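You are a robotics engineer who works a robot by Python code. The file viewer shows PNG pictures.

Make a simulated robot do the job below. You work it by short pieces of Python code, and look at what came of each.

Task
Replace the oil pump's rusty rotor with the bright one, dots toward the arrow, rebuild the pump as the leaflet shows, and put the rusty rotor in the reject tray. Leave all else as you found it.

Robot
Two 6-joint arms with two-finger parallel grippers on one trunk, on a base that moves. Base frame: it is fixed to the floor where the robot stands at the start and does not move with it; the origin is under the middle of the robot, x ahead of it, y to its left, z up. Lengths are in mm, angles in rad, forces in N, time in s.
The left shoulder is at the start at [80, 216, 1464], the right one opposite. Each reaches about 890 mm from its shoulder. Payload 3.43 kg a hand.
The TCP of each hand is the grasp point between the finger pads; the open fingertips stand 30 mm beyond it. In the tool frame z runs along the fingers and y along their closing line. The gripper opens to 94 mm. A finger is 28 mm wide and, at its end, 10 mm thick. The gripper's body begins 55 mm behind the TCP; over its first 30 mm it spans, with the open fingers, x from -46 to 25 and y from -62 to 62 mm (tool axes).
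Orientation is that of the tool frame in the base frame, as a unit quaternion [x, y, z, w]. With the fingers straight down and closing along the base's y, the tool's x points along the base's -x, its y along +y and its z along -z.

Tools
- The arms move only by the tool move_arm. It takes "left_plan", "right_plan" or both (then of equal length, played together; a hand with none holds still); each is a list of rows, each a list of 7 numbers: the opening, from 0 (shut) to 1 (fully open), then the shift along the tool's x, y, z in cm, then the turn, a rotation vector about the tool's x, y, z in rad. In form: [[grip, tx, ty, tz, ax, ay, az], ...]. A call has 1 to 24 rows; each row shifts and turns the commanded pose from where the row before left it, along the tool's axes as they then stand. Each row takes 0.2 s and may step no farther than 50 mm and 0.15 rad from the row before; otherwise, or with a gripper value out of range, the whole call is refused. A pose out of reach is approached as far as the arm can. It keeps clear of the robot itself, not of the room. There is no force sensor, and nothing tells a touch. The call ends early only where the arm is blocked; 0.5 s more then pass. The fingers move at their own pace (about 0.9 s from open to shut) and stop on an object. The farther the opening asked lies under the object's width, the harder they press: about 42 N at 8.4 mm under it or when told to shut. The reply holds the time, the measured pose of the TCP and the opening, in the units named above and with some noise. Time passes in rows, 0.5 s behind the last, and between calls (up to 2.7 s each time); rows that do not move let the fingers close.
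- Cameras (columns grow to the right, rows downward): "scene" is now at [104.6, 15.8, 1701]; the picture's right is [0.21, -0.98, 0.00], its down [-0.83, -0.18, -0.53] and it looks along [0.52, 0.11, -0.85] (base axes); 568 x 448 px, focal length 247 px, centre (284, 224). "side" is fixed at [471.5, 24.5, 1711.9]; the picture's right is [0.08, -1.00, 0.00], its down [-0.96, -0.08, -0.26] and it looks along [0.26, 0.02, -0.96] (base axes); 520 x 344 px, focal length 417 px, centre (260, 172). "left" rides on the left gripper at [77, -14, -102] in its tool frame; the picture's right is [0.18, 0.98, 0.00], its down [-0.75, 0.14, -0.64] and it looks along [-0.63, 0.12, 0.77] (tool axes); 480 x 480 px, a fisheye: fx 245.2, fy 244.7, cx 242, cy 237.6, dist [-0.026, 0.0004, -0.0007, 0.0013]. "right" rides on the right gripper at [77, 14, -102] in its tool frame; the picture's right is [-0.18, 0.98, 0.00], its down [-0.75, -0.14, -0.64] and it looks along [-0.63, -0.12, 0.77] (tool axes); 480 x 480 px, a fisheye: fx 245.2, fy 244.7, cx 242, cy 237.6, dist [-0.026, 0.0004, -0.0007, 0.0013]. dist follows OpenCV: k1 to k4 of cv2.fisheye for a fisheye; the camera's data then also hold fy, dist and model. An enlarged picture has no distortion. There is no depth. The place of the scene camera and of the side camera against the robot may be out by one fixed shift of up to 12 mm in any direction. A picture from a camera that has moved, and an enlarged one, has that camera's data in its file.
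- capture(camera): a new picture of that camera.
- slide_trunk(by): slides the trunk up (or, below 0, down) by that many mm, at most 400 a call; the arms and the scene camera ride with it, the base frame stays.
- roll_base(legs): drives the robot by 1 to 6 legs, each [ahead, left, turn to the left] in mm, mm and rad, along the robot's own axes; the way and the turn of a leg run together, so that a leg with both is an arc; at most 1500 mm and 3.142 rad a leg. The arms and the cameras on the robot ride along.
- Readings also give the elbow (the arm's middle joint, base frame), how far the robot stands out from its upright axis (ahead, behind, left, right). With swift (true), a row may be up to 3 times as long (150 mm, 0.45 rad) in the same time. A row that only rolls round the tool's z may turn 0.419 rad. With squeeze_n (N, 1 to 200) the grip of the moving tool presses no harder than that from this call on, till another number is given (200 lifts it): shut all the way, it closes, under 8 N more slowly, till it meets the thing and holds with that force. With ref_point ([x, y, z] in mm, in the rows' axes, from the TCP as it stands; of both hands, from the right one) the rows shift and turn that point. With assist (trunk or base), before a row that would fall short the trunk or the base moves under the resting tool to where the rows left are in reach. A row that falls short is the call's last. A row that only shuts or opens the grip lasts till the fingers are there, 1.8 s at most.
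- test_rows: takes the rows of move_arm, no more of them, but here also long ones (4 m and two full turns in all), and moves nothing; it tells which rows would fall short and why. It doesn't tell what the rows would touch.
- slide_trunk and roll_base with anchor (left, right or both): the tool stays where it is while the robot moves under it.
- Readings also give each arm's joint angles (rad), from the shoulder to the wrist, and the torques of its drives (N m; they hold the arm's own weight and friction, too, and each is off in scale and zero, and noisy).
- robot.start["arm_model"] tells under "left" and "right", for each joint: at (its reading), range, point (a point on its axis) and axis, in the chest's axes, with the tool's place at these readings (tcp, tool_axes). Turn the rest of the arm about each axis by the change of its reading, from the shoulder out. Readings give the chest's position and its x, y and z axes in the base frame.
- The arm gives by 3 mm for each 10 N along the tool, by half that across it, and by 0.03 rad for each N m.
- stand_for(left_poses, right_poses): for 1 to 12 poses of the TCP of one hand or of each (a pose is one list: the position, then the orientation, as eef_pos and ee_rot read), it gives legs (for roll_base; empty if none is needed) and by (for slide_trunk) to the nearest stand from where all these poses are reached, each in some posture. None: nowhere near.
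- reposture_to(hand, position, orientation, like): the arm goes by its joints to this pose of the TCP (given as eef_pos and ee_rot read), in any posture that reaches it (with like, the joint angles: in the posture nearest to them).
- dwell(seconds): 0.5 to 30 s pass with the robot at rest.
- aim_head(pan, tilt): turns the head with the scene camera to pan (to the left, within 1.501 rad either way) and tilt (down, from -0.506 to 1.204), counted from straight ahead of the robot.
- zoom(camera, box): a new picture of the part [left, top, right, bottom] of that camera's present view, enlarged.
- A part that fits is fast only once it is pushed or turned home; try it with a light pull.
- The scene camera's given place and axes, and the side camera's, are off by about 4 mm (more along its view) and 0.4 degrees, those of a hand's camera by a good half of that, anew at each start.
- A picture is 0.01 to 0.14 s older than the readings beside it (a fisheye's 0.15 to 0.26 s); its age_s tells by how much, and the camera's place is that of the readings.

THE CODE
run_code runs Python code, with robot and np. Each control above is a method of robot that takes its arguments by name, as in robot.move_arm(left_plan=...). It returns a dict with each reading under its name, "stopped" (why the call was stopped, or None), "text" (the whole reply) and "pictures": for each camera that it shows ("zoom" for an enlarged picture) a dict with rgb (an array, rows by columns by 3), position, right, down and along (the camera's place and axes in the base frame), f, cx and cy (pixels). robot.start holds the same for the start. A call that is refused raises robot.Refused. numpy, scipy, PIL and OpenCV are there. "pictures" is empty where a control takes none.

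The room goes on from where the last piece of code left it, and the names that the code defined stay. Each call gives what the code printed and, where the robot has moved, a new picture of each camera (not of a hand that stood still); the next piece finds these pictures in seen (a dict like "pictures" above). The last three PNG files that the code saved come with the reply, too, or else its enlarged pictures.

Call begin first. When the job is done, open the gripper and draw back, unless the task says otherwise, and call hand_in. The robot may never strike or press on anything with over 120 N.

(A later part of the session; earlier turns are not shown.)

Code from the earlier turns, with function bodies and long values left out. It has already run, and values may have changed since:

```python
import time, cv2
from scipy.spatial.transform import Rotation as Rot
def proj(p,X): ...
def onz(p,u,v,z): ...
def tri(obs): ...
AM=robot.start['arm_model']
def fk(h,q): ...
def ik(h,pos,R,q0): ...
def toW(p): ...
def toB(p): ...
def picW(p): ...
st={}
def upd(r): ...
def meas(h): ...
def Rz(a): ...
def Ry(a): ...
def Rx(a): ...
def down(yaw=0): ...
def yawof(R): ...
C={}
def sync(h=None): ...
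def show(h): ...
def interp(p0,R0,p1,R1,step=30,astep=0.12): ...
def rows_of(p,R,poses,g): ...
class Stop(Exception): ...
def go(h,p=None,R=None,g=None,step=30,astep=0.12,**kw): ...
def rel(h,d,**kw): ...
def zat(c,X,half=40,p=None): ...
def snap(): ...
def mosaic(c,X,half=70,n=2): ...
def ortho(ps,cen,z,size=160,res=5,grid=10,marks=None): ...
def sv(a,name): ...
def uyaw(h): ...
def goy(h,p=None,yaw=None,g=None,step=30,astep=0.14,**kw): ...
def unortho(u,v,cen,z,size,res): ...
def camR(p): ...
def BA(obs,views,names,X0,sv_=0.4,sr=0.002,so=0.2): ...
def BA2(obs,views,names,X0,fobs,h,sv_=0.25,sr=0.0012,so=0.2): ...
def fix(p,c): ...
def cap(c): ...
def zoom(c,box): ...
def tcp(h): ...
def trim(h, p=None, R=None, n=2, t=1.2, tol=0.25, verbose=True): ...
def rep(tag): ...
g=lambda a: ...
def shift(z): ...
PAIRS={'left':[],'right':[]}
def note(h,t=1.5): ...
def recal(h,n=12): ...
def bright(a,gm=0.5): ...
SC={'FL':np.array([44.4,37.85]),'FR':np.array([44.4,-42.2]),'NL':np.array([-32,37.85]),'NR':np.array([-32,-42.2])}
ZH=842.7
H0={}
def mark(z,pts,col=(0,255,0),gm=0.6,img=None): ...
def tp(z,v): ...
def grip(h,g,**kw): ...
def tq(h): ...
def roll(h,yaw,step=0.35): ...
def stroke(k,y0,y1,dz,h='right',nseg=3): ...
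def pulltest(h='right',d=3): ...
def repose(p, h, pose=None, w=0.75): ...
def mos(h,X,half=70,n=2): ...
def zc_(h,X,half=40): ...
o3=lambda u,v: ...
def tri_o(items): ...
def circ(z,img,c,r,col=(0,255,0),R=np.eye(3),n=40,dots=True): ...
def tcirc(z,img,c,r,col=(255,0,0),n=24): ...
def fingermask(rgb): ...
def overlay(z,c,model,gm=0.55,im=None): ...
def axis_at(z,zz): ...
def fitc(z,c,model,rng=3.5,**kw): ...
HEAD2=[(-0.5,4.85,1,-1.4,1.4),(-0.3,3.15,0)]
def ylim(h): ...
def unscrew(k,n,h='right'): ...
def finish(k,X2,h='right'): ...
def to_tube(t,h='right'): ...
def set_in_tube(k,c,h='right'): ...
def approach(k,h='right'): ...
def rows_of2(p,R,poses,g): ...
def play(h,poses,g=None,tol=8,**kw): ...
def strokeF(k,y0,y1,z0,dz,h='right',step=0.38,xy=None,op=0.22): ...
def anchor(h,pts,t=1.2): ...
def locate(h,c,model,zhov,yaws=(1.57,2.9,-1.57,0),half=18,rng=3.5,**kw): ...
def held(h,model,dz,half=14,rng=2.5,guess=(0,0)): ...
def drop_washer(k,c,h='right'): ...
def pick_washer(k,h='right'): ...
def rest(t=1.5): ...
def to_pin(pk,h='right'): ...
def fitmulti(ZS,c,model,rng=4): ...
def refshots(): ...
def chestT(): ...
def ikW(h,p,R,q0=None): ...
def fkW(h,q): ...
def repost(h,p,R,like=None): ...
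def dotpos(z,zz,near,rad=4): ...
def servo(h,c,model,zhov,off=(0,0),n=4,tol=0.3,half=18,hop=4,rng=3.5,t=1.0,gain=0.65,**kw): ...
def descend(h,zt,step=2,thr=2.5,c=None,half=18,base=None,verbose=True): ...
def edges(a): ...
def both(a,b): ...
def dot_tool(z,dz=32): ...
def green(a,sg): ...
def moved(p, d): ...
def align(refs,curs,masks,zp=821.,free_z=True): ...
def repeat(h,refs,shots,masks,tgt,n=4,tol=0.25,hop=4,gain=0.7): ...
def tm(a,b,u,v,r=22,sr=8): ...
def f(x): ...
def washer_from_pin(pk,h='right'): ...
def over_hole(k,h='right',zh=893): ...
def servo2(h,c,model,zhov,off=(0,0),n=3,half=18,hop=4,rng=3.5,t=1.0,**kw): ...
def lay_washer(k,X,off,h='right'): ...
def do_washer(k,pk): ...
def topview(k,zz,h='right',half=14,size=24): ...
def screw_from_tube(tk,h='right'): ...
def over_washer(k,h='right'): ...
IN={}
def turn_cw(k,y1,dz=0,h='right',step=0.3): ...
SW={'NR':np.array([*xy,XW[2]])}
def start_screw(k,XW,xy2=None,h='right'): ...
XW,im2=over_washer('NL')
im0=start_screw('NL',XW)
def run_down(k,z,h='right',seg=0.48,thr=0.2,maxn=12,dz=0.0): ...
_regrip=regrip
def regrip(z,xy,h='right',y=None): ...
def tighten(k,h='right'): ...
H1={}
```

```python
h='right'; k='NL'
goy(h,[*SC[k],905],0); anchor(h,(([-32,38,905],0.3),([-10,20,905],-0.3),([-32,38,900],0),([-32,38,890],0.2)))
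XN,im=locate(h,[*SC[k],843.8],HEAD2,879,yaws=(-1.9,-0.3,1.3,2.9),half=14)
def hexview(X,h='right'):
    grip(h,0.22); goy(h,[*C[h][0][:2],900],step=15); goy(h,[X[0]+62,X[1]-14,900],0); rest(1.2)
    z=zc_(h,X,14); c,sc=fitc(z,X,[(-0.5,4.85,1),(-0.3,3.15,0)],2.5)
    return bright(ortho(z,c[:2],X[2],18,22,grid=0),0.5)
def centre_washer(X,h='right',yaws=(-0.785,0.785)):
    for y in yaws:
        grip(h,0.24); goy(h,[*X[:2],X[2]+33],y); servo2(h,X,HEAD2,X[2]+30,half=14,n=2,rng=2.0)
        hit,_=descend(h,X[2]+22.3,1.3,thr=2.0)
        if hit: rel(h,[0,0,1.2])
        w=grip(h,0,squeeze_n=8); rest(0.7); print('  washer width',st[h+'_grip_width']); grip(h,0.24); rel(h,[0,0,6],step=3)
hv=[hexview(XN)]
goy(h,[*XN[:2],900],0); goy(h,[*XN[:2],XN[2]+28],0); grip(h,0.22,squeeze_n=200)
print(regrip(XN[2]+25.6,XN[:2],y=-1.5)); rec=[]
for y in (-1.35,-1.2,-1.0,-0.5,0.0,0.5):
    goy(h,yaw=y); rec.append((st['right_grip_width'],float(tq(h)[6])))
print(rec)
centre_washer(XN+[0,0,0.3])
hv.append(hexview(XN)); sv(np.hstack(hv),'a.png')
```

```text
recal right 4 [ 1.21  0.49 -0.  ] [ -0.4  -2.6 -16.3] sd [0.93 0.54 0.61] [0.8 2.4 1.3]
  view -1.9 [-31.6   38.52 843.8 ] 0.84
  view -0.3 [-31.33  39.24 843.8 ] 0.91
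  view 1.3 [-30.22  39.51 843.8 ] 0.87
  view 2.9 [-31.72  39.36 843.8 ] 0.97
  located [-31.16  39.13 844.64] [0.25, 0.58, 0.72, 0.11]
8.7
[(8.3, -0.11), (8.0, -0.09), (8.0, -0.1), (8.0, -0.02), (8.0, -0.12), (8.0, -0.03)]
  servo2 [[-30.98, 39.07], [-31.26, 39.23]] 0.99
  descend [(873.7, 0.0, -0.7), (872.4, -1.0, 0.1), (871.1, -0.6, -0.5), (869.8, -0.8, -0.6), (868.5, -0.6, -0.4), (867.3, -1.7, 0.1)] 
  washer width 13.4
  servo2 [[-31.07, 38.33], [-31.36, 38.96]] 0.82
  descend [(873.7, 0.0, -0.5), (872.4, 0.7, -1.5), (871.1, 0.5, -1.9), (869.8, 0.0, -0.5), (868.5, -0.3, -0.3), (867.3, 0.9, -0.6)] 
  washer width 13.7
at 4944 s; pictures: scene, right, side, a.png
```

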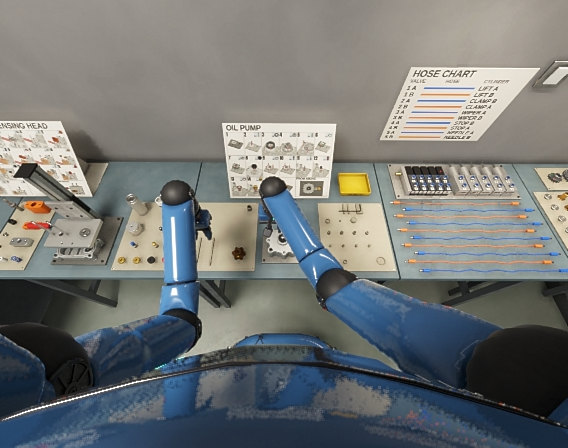

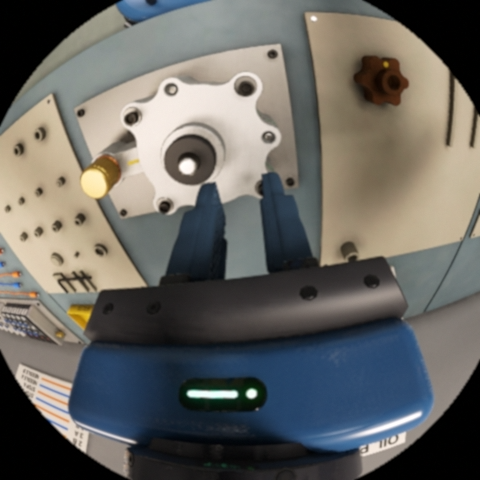

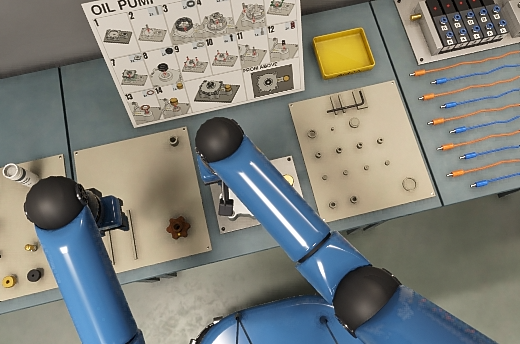

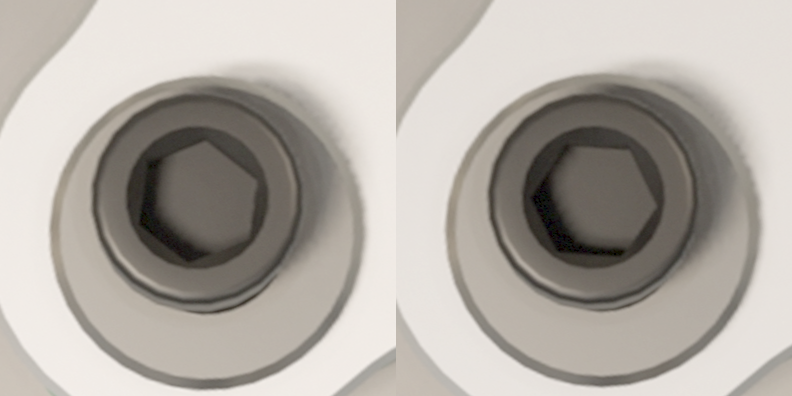

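```python
goy(h,[*XN[:2],900],0); goy(h,[*XN[:2],XN[2]+28],0); grip(h,0.22,squeeze_n=200)
lo,hi=ylim(h); print(regrip(XN[2]+25.9,XN[:2],y=lo)); rec=[]
for i in range(1,7):
    goy(h,[*XN[:2],XN[2]+25.9+0.15*i],lo+(hi-lo)*i/6); rec.append((st['right_grip_width'],float(tq(h)[6])))
print(rec)
hv.append(hexview(XN+[0,0,1.2]))
goy(h,[*XN[:2],900],0)
def centre_washer(X,dz,h='right',yaws=(-0.785,0.785),sq=10):
    ims=[]
    for y in yaws:
        grip(h,0.24); goy(h,[*X[:2],X[2]+33],y); servo2(h,X+[0,0,dz],HEAD2,X[2]+31,half=14,n=2,rng=2.0)
        hit,_=descend(h,X[2]+22.0,1.3,thr=2.0)
        if hit: rel(h,[0,0,1.0])
        rest(0.5); ims.append(zoom(h,[200,155,280,235])['rgb'])
        w=grip(h,0,squeeze_n=sq); rest(0.7); print('  washer width',st[h+'_grip_width']); ims.append(zoom(h,[200,155,280,235])['rgb']); grip(h,0.24); rel(h,[0,0,6],step=3)
    return bright(np.hstack(ims),0.6)
im=centre_washer(XN,1.2)
hv.append(hexview(XN+[0,0,1.2])); sv(np.hstack(hv),'a.png'); sv(im,'b.png')
```

```text
8.4
[(8.3, -0.08), (8.3, -0.01), (8.3, -0.03), (8.3, -0.03), (8.3, -0.01), (8.3, -0.06)]
  servo2 [[-31.98, 39.36], [-31.67, 39.5]] 0.99
  descend [(874.4, 0.0, -0.8), (873.1, 0.6, -0.8), (871.8, 0.4, -0.4), (870.5, -0.4, -0.5), (869.2, -0.9, -1.4), (867.9, -0.3, -1.4), (866.7, -2.5, 0.2)] HIT
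  washer width 13.3
  servo2 [[-31.77, 39.07], [-31.88, 38.79]] 0.83
  descend [(874.4, 0.0, -1.8), (873.1, 0.3, -1.9), (871.8, -0.0, -1.0), (870.5, 0.9, -1.6), (869.2, 1.0, -1.5), (867.9, 0.4, 0.2), (866.7, -1.0, 1.1)] 
  washer width 13.8
at 5009 s; pictures: scene, side, a.png, b.png
```

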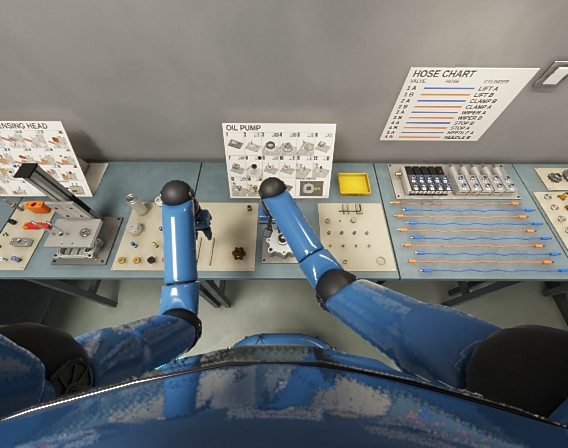

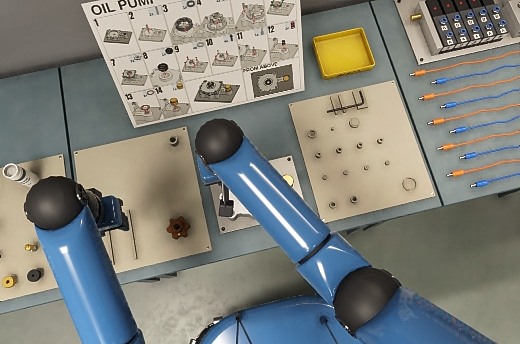

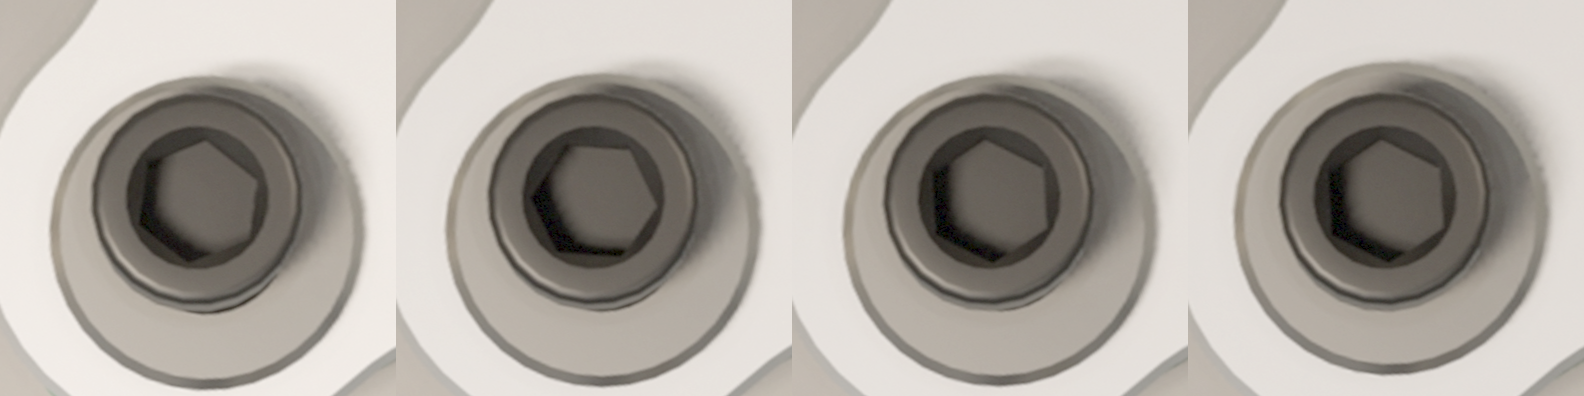

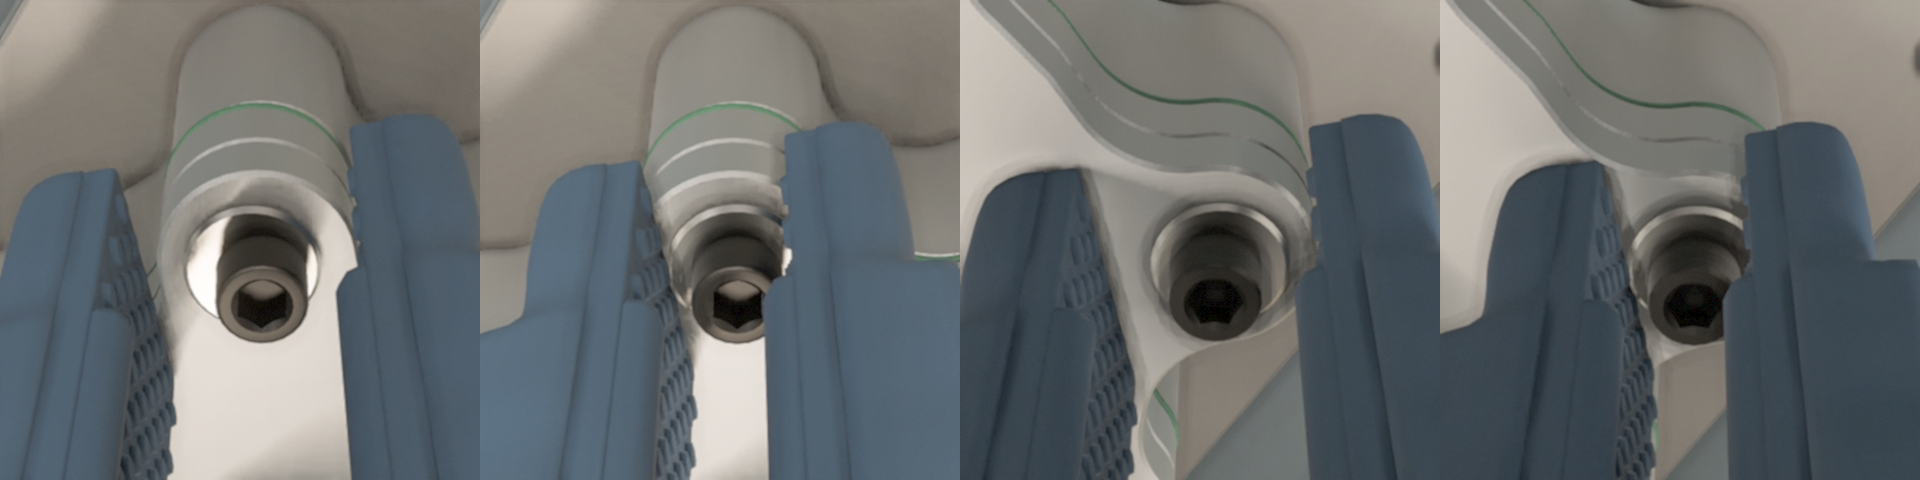

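```python
XN[:2]=[-31.6,39.1]
def slipturn(X,sq,ang,z=25.6,h='right',k='x'):
    grip(h,0.22,squeeze_n=sq); goy(h,[*X[:2],max(C[h][0][2],X[2]+29)],2.0); regrip(X[2]+z,X[:2]); rest(0.7); rec=[st[h+'_grip_width']]
    n=int(np.ceil(ang/0.96))
    for i in range(n):
        r=turn_cw(k,uyaw(h)-ang/n,0,step=0.16); rec.append((r[1],r[2][2]))
    print(sq,rec)
slipturn(XN,200,5.7,26.2); hw=[hexview(XN)]
for sq in (12,24,200):
    slipturn(XN,sq,3.5); hw.append(hexview(XN))
sv(np.hstack([hv[0]]+hw),'a.png')
```

```text
200 [8.3, (8.3, -0.07), (8.3, 0.0), (8.3, -0.08), (8.4, -0.07), (8.3, -0.02), (8.1, -0.1)]
12 [9.3, (8.9, 0.0), (8.9, -0.04), (9.2, 0.01), (9.4, -0.03)]
24 [8.7, (8.7, -0.04), (9.1, -0.04), (9.2, 0.04), (9.2, 0.04)]
200 [8.3, (8.5, -0.06), (8.2, 0.04), (8.1, 0.1), (8.6, -0.01)]
at 5094 s; pictures: scene, side, a.png
```

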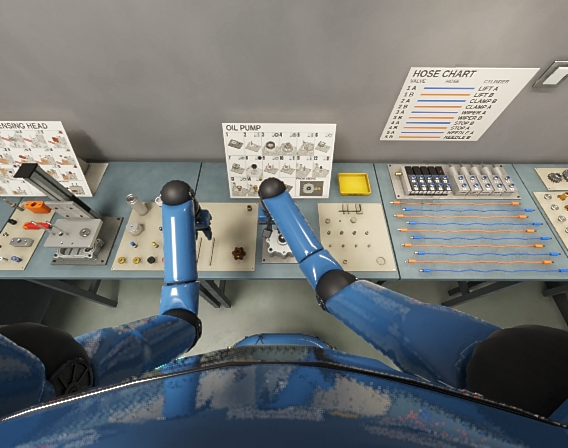

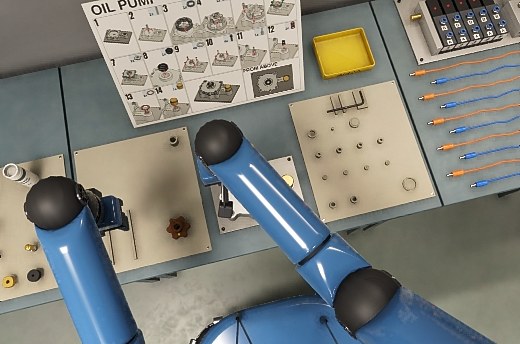

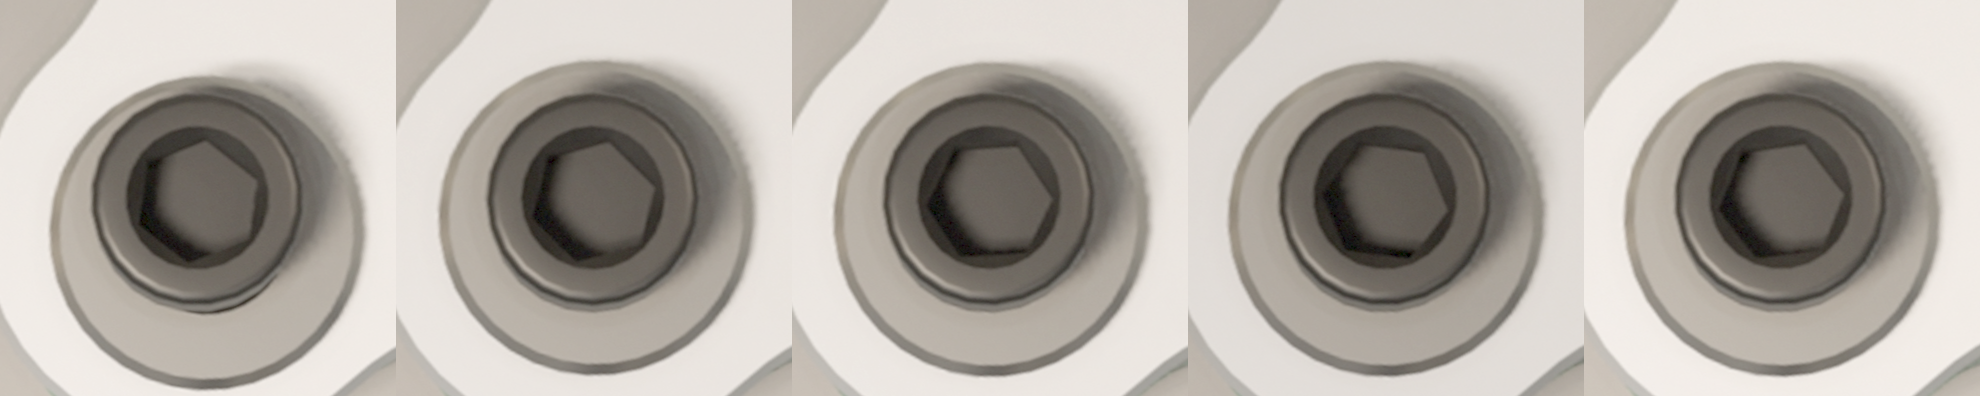

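```python
hw2=[hw[-1]]
for i in range(4):
    slipturn(XN,200,(1.0,1.0,3.0,5.6)[i]); hw2.append(hexview(XN))
sv(np.hstack(hw2),'a.png')
```

```text
200 [8.6, (8.5, 0.11), (8.5, 0.11)]
200 [8.5, (8.6, -0.05), (8.2, 0.14)]
200 [8.7, (8.3, 0.02), (8.7, -0.07), (8.6, 0.12), (7.7, 0.02)]
200 [7.6, (8.7, 0.05), (8.4, 0.14), (7.9, 0.12), (7.7, 0.16), (7.8, -0.07), (8.0, 0.0)]
at 5174 s; pictures: scene, side, a.png
```

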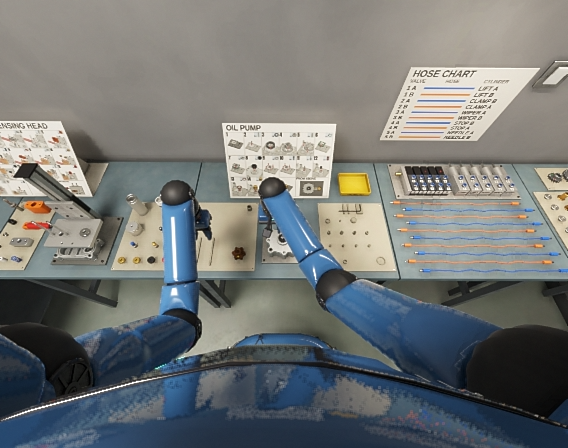

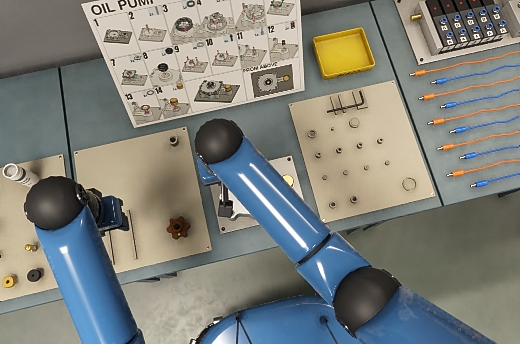

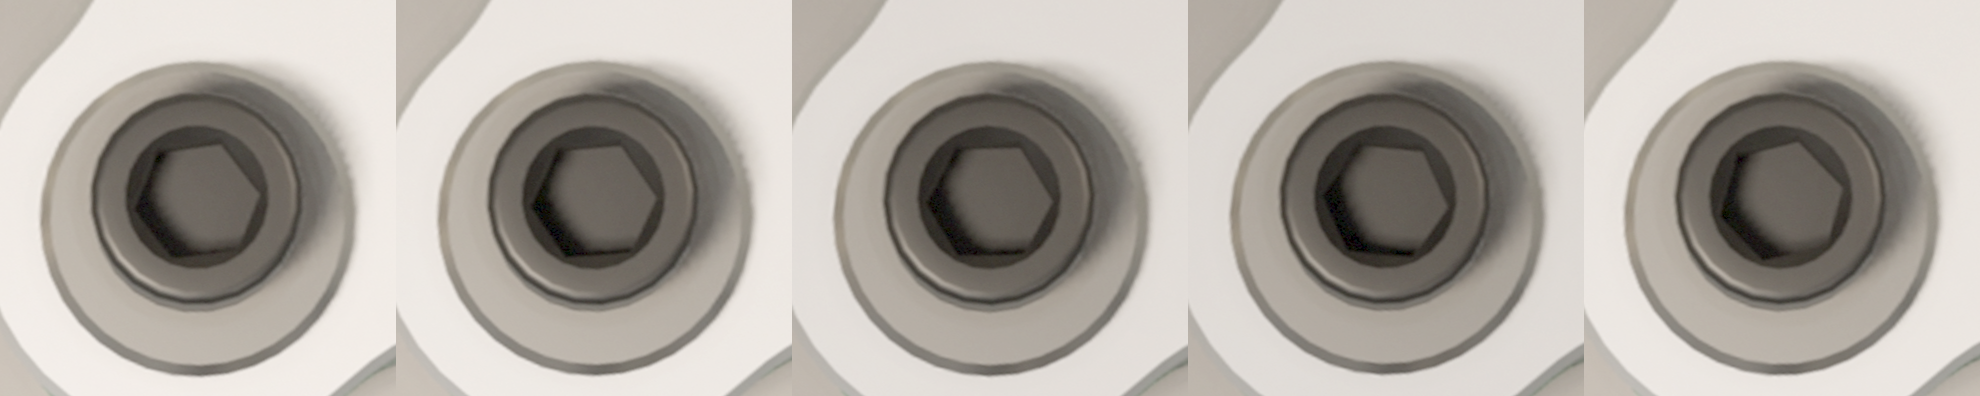

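```python
goy('right',[20,-200,920],0,step=25)
Rs=Rx(-1.0)@down(-np.pi/2); q,e=ikW('left',[5,125,885],Rs,st['left_joint angles']); print(q,e)
goy('left',[5,200,935],-np.pi/2); 
path=interp(*C['left'],np.array([5,160,915.]),Rs,20,0.1); qq=np.array(st['left_joint angles']); ok=True
for p_,R_ in path+[(np.array([5,125,885.]),Rs)]:
    qq,e=ikW('left',p_,R_,qq); ok&=e<1e-3
print(ok,qq)
assert ok
play('left',path); go('left',[5,125,885],step=10); rest(1.5)
def sideshots():
    p=cap('left'); out=[]
    for k in ('NL','FL','NR','FR'):
        z=zat('left',[*SC[k],840],12,p); a=z['rgb']; u,v=proj(z,[*SC[k],840]); up=proj(z,[*SC[k],850])-[u,v]
        Mx=cv2.getRotationMatrix2D((float(u),float(v)),float(np.degrees(np.arctan2(up[0],-up[1]))),2.2); Mx[:,2]+=[220-u,200-v]
        out.append(cv2.warpAffine(a,Mx,(440,400),flags=cv2.INTER_CUBIC))
    return bright(np.hstack(out),0.6)
sv(sideshots(),'a.png')
```

```text
[ 0.199  0.236  0.     1.185  0.976 -1.652 -1.804] 3.185910165216362e-11
True [ 0.199  0.235  0.     1.185  0.976 -1.652 -1.804]
at 5184 s; pictures: scene, right, left, side, a.png
```

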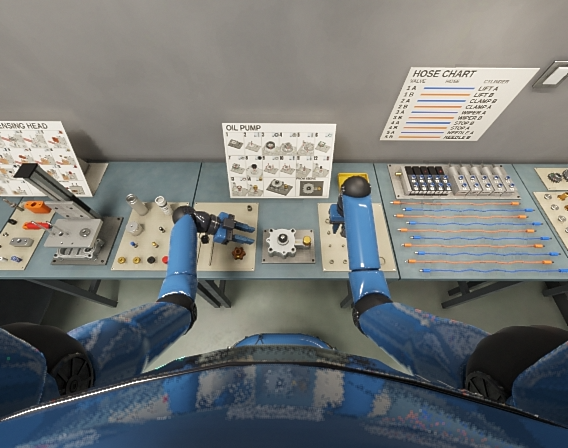

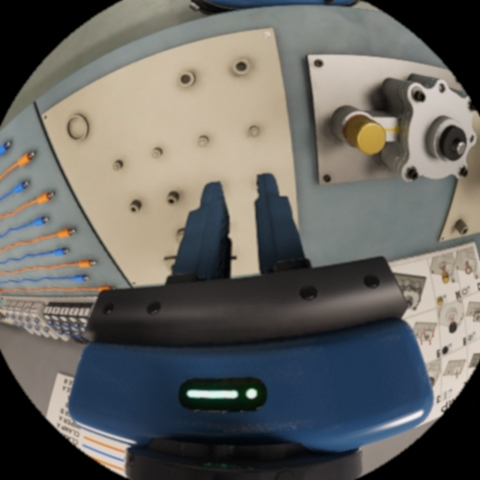

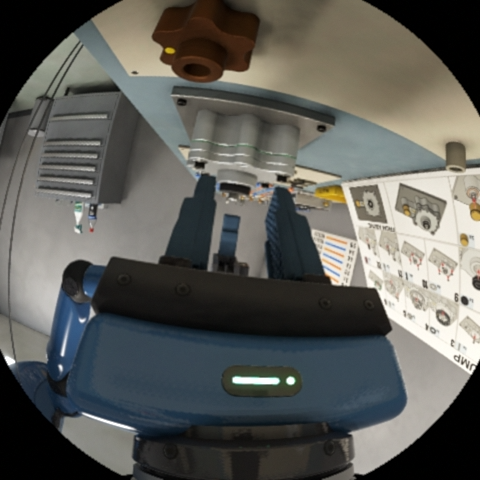

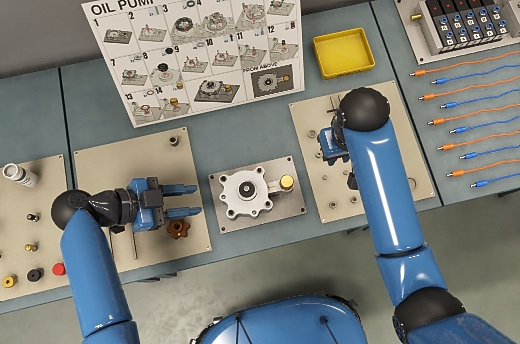

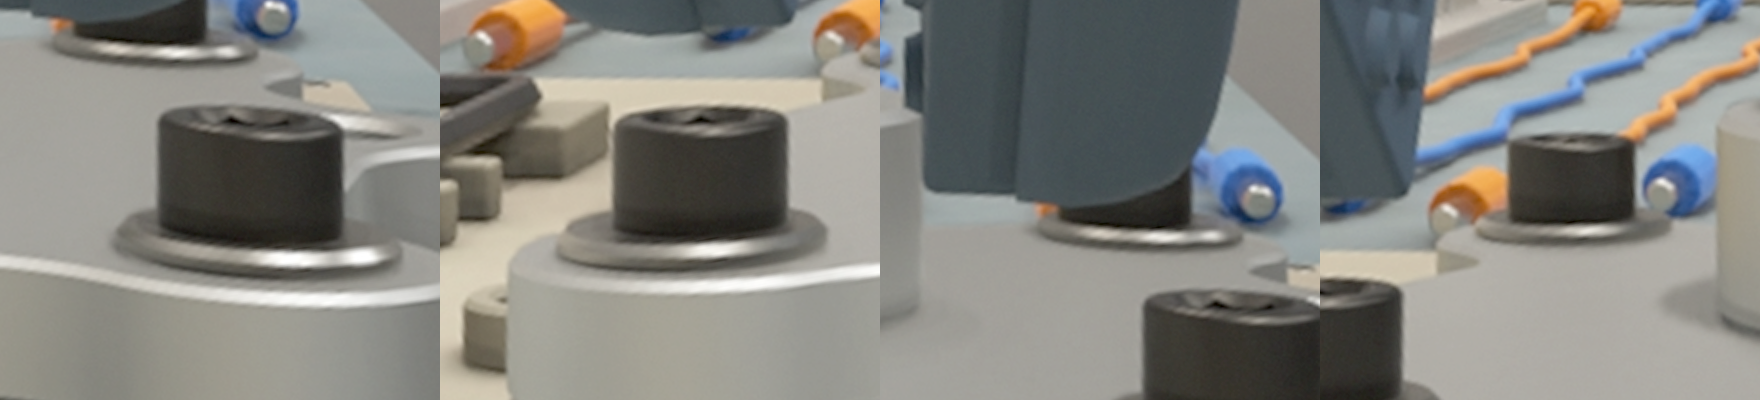

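```python
go('left',[5,170,925],step=10); go('left',[5,230,945],down(-np.pi/2),step=15,astep=0.1); goy('left',[-10,260,945],0)
h='right'; k='NR'
goy(h,[*SC[k],905],0,step=20)
XR,im=locate(h,[*SC[k],843.8],HEAD2,879,yaws=(2.9,1.3,-0.3,-1.9),half=14)
grip(h,0.22,squeeze_n=200)
for ang,dz in ((2.6,25.6),(5.6,25.9)):
    lo,hi=ylim(h); regrip(XR[2]+dz,XR[:2],y=lo); rec=[]
    for i in range(1,4):
        goy(h,[*XR[:2],XR[2]+dz+ang/6.28*i/3],lo+ang*i/3); rec.append(st['right_grip_width'])
    print(rec)
im=centre_washer(XR,1.2,yaws=(0.785,-0.785))
hr=[hexview(XR+[0,0,1.2])]
slipturn(XR,200,5.7,26.2); slipturn(XR,200,4.5); hr.append(hexview(XR)); sv(np.hstack(hr),'a.png')
```

```text
view 2.9 [-32.5  -40.96 843.8 ] 0.97
  view 1.3 [-31.27 -41.08 843.8 ] 0.87
  view -0.3 [-31.15 -41.2  843.8 ] 0.9
  view -1.9 [-31.54 -41.26 843.8 ] 0.86
  located [-31.59 -41.15 844.5 ] [0.49, 0.31, 0.15, 0.29]
[8.1, 8.1, 8.1]
[8.8, 8.7, 8.3]
  servo2 [[-31.15, -40.82], [-31.2, -40.65]] 0.89
  descend [(874.2, 0.0, -0.9), (872.9, -1.4, -0.4), (871.6, -0.6, -0.1), (870.3, 0.3, 1.1), (869.0, -0.3, -0.3), (867.7, 0.0, -0.9), (866.5, -4.0, -0.1)] HIT
  washer width 13.4
  servo2 [[-31.18, -41.08], [-31.2, -41.3]] 0.98
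  descend [(874.2, 0.0, -1.6), (872.9, 0.4, -1.1), (871.6, 0.3, -0.1), (870.3, 0.8, -0.9), (869.0, 0.5, -1.2), (867.7, 0.6, -0.7), (866.5, -1.2, 0.3)] 
  washer width 13.3
200 [8.1, (8.1, 0.05), (8.1, -0.02), (8.1, -0.04), (8.1, -0.02), (8.1, 0.01), (8.1, 0.01)]
200 [8.7, (8.3, 0.1), (8.4, 0.03), (8.4, 0.08), (8.9, 0.04), (8.9, 0.09)]
at 5321 s; pictures: scene, right, left, side, a.png
```

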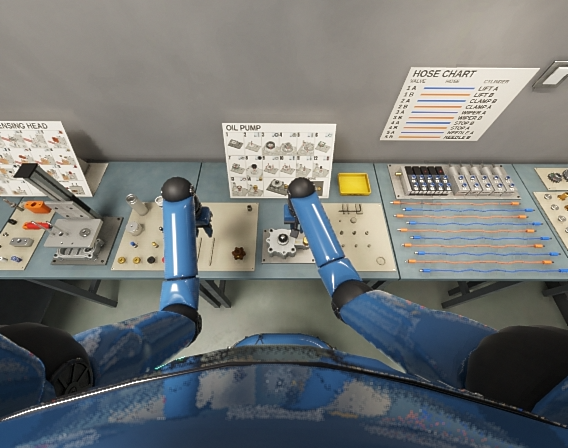

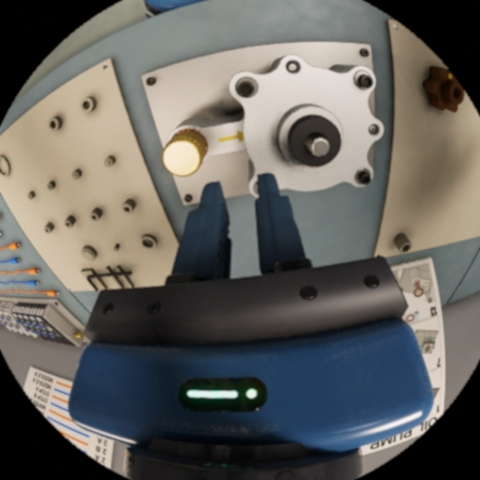

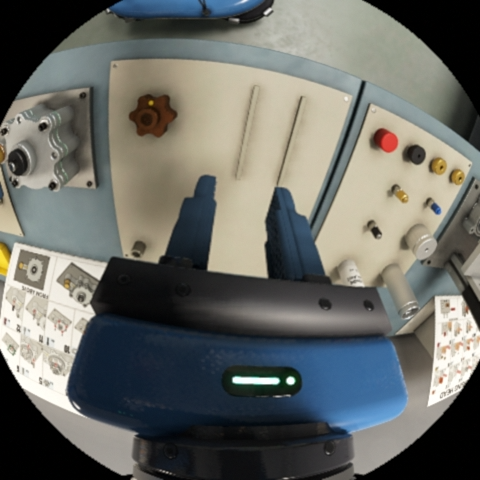

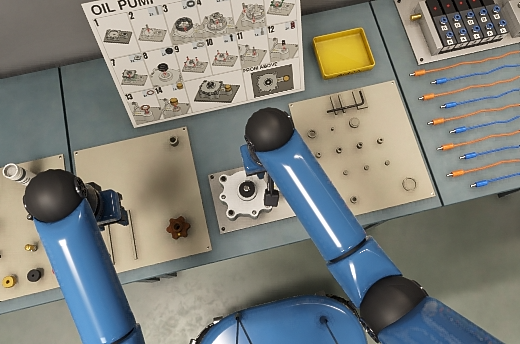

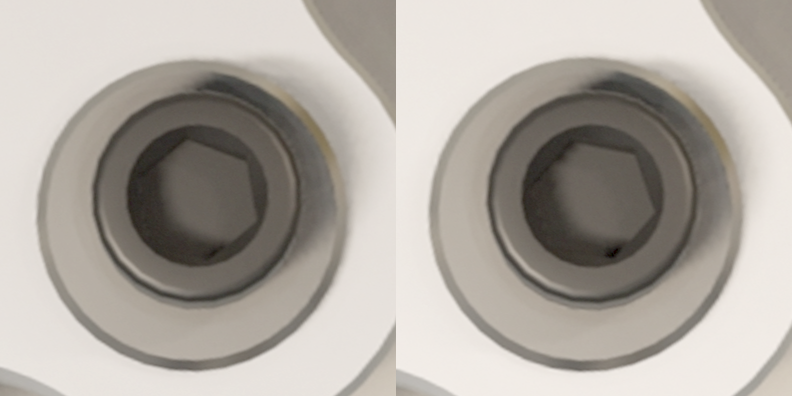

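```python
def trunk(by):
    z0=st['chest position'][2]; upd(robot.slide_trunk(by=by)); rest(1.5); print('trunk',st['chest position'],st['stopped'])
    for h_ in C: C[h_]=(C[h_][0]+[0,0,by],C[h_][1]); PAIRS[h_]=[]; show(h_)
goy('right',[90,-230,945],0.8,step=20,g=0.2)
trunk(-80)
anchor('right',(([100,-235,872],1.2),([120,-240,870],1.8),([140,-235,868],1.3),([150,-240,865],1.7),([159,-238,862],np.pi/2)))
KZ=[]
for y in (np.pi/2,-np.pi/2,0,np.pi/2):
    goy('right',[159,-238,856],y); note('right',1.2); KZ.append(repose(zat('right',[159,-248,796],30),'right',w=1))
sv(np.hstack([ortho(z,[159,-245],796,44,10,grid=5) for z in KZ]),'a.png'); print(st['right_joint angles'])
```

```text
trunk [194.7, -80.6, 1344.1] None
left pos [ -9.77 260.46 864.7 ] yaw -0.006 z [-0.    -0.002 -1.   ] err [ 0.23  0.44 -0.32] [-0.002 -0.    -0.006] w 35.2 q [0.117, 0.168, 0.0, 1.759, 0.003, -1.927, -0.119] stop None
right pos [  90.34 -229.78  865.2 ] yaw 0.807 z [-0.003 -0.003 -1.   ] err [0.29 0.23 0.17] [-0.003  0.003  0.007] w 18.0 q [0.021, 0.447, 0.0, 1.351, -0.003, -1.803, -0.831] stop None
recal right 5 [ 0.89  0.43 -0.83] [-0.1  3.1  2.4] sd [0.55 0.74 0.11] [3.  2.2 1.9]
[0.035, 0.677, 0.0, 0.934, 0.002, -1.611, -1.609]
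at 5353 s; pictures: scene, right, left, side, a.png
```

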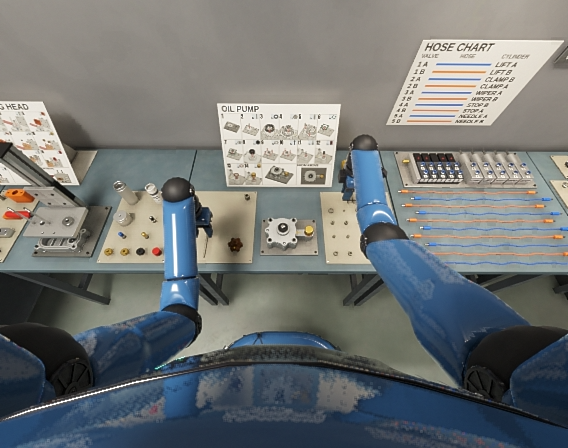

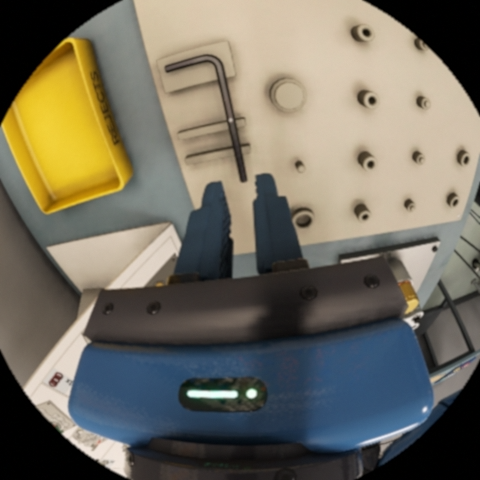

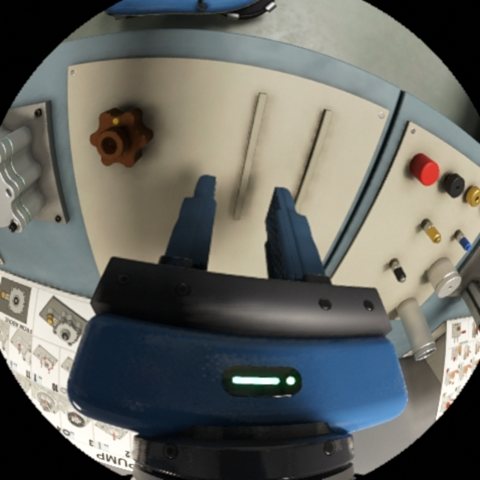

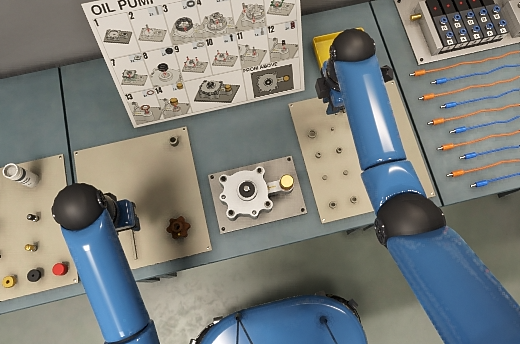

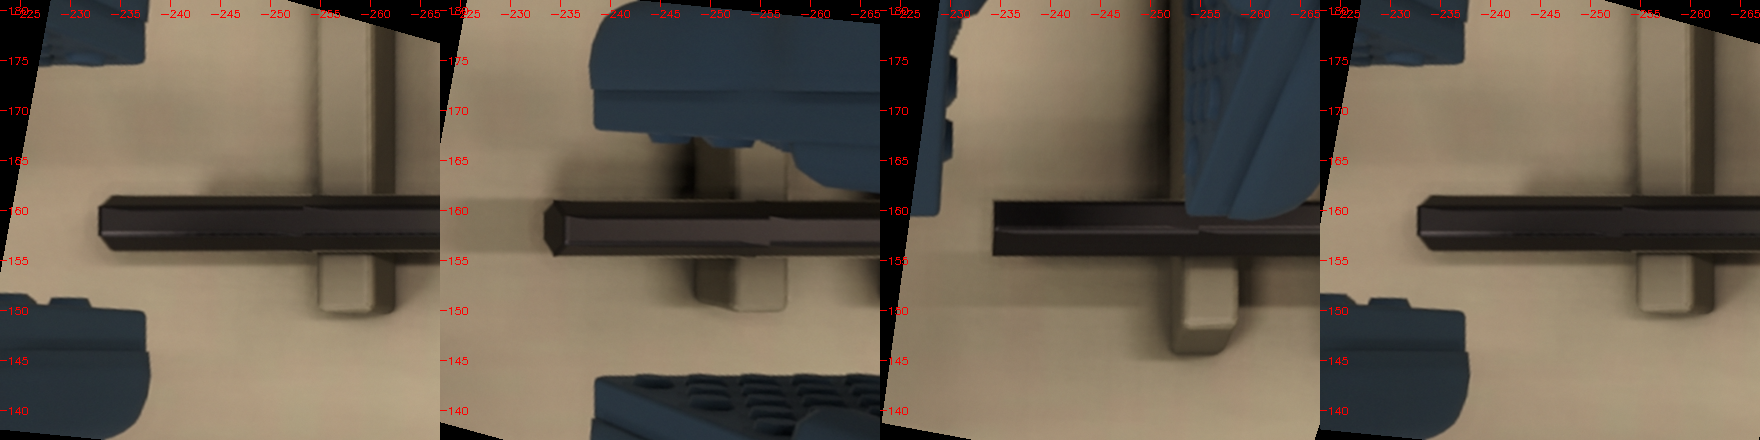

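```python
go('right',[158.5,-237.5,835],step=8); rest(1); KB=[150,30,330,210]
hit,_=descend('right',820.3,3,thr=2.5); rest(0.8); KG=(C['right'][0].copy(),C['right'][1].copy()); K0=zoom('right',KB)
w=grip('right',0,squeeze_n=200); rest(0.8); K1=zoom('right',KB); rel('right',[0,0,4],step=2); rel('right',[0,0,12],step=4); rest(0.8); K2=zoom('right',KB); print(w,st['right_grip_width'])
sv(np.hstack([K0['rgb'],K1['rgb'],K2['rgb']]),'a.png')
```

```text
descend [(832.0, 0.0, 0.3), (829.0, 0.7, 0.2), (826.0, -0.4, 1.2), (823.0, 0.3, -0.1), (820.3, 0.6, 0.2)] 
4.3 4.3
at 5364 s; pictures: scene, right, side, a.png
```

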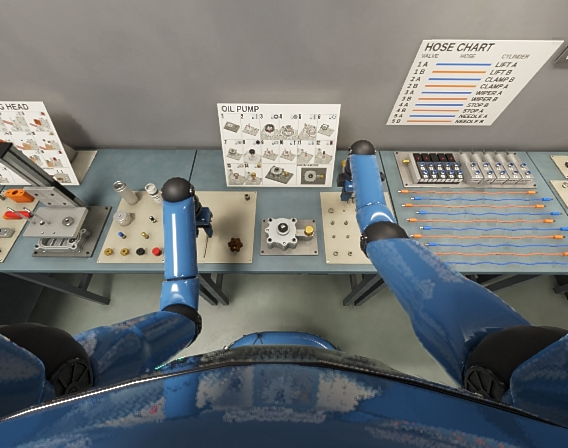

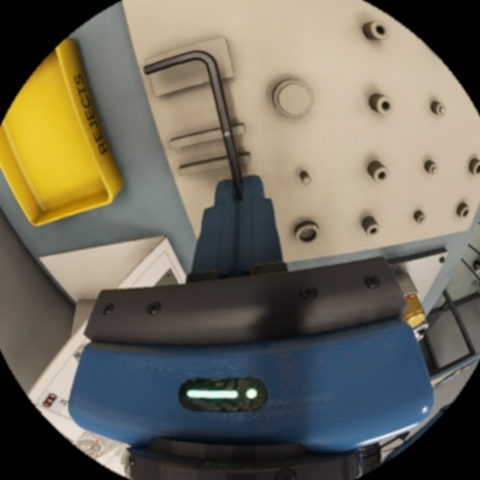

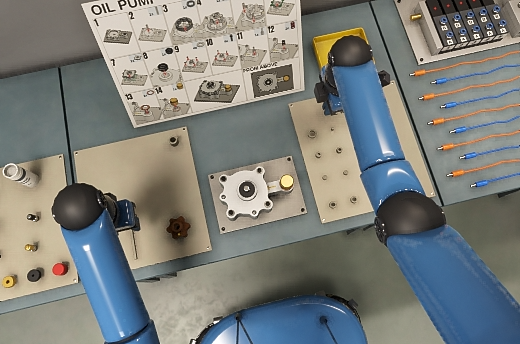

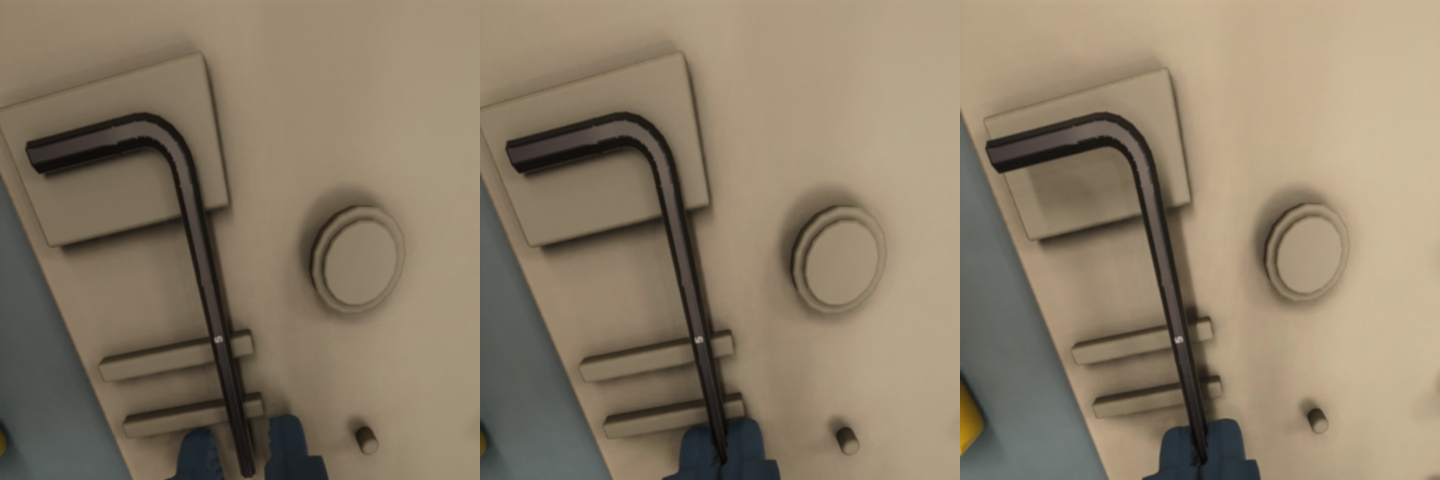

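```python
rel('right',[0,0,30],step=10); goy('right',[80,-230,866],step=20)
trunk(80)
RR=Rx(np.pi/4)@down(-np.pi/2); RL=Rx(-np.pi/4)@down(0)
PR=np.array([0.,-40,930]); corner=PR+RR@np.array([88.5,0,24.6]); PLh=corner-RL@np.array([-8,0,14.])
print(corner,PLh)
def checkpath(h,path):
    qq=np.array(st[h+'_joint angles']); ok=True; rg=np.array(AM[h]['range']); mn=9
    for p_,R_ in path:
        q2,e=ikW(h,p_,R_,qq); ok&=(e<1e-3) and np.abs(q2-qq).max()<0.5; qq=q2; mn=min(mn,np.delete(np.minimum(qq-rg[:,0],rg[:,1]-qq),2).min())
    print(h,'path ok',ok,'margin',round(mn,2),qq.round(2)); return ok
goy('right',[20,-150,940],-np.pi/2,step=15)
pr=interp(*C['right'],PR,RR,15,0.08); okr=checkpath('right',pr)
pl=interp(*C['left'],PLh-70*RL[:,2],RL,15,0.08); okl=checkpath('left',pl+interp(*pl[-1],PLh,RL,15))
```

```text
trunk [194.3, -80.4, 1425.2] None
left pos [ -9.8  260.05 943.7 ] yaw -0.006 z [-0.    -0.002 -1.   ] err [ 0.2   0.03 -1.32] [-0.002 -0.    -0.006] w 35.2 q [0.117, 0.168, 0.0, 1.761, 0.003, -1.929, -0.119] stop None
right pos [  79.24 -230.6   945.6 ] yaw 1.573 z [-0.001  0.002 -1.   ] err [-0.74 -0.63 -0.4 ] [0.002 0.001 0.002] w 4.3 q [0.024, 0.412, 0.0, 1.415, 0.002, -1.827, -1.599] stop None
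[ -0.     39.974 975.184] [ -8.     49.873 985.084]
right path ok True margin 0.14 [-0.08  0.17  0.    1.52  0.78 -1.6   1.71]
left path ok False margin 0.0 [-0.05  0.16  0.    1.71  0.8  -1.74  0.24]
at 5374 s; pictures: scene, right, left, side
```

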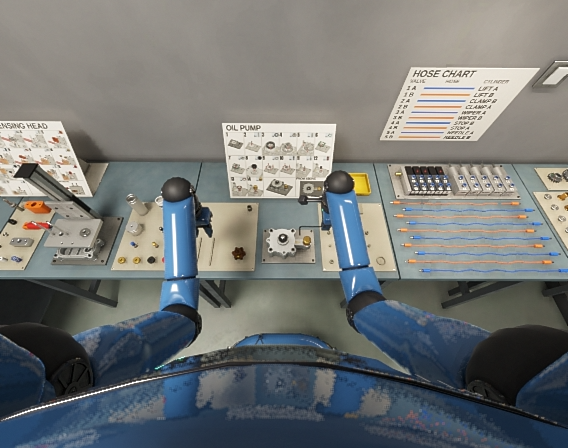

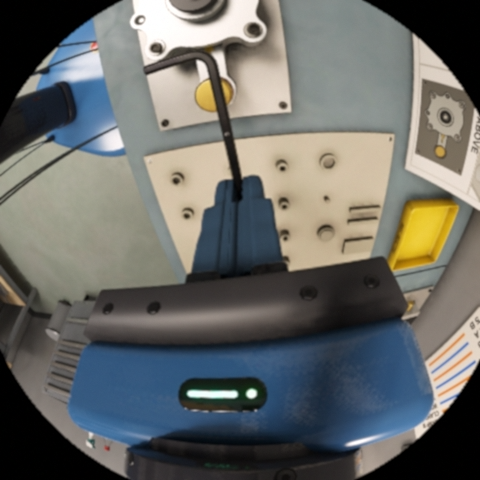

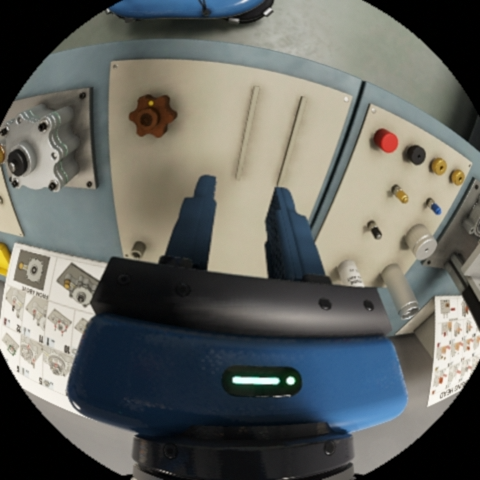

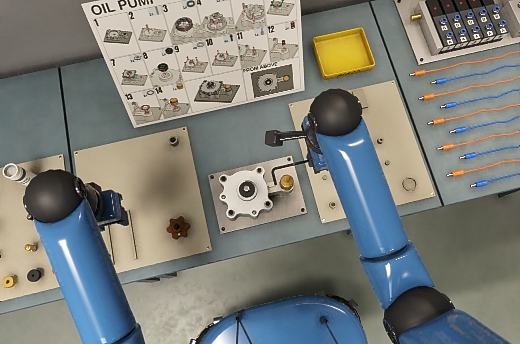

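```python
trunk(30)
PR=np.array([45.,-40,930]); corner=PR+RR@np.array([88.5,0,24.6]); PLh=corner-RL@np.array([-8,0,14.])
pr=interp(*C['right'],PR,RR,15,0.08); okr=checkpath('right',pr)
mid=(np.array([37,200,985.]),Rx(-0.5)@down(0))
pl=interp(*C['left'],*mid,15,0.08)+interp(*mid,PLh-45*RL[:,2],RL,15,0.08); okl=checkpath('left',pl+interp(*pl[-1],PLh,RL,15))
assert okr and okl
play('right',pr); note('right',1.2); play('left',pl,g=0.26); note('left',1.5)
for h_ in C: p=PAIRS[h_][-1]; print(h_,(p[2]-p[0]).round(1),(Rot.from_matrix(p[3]@p[1].T).as_rotvec()*1e3).round(1))
def keypts(pose,cor,ld,sd):
    t,R=pose; cor=np.array(cor,float); ld=np.array(ld,float); sd=np.array(sd,float)
    return [t+R@(cor+ld*a) for a in np.linspace(10,92,12)]+[t+R@(cor+sd*a) for a in np.linspace(10,33.5,5)]+[t+R@cor]
def dots(z,pts,col=(0,255,0),gm=0.6):
    im=bright(z['rgb'],gm).copy()
    for u,v in proj(z,np.array(pts)): cv2.circle(im,(int(u*16),int(v*16)),22,col,-1,cv2.LINE_AA,4)
    return im
KP=keypts(C['right'],[88.5,0,24.6],[-1,0,0],[0,-1,0])
zl=zc_('left',corner+[-8,-10,-10],50); zr=repose(zoom('right',KB),'right')
sv(np.hstack([dots(zl,KP),dots(zr,KP)]),'a.png')
```

```text
trunk [193.4, -81.7, 1454.2] None
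left pos [ -9.29 259.36 974.3 ] yaw -0.006 z [-0.    -0.002 -1.   ] err [ 0.71 -0.67 -0.72] [-0.002 -0.    -0.006] w 35.2 q [0.117, 0.169, 0.0, 1.759, 0.003, -1.927, -0.119] stop None
right pos [  18.24 -150.53  969.9 ] yaw -1.566 z [ 0.006  0.002 -1.   ] err [-1.74 -0.49 -0.09] [ 0.002 -0.006  0.005] w 4.3 q [-0.154, 0.25, 0.0, 1.635, 0.002, -1.88, 1.717] stop None
right path ok True margin 0.15 [-0.07  0.31  0.    1.23  0.79 -1.5   1.6 ]
left path ok True margin 0.07 [-0.04  0.28  0.    1.46  0.79 -1.66  0.14]
left [ 1.1 -0.4 -0.4] [ 3.4  5.  -2.5]
right [-0.   0.5  0.2] [-0.4 -1.7  1.4]
at 5386 s; pictures: scene, right, left, side, a.png
```

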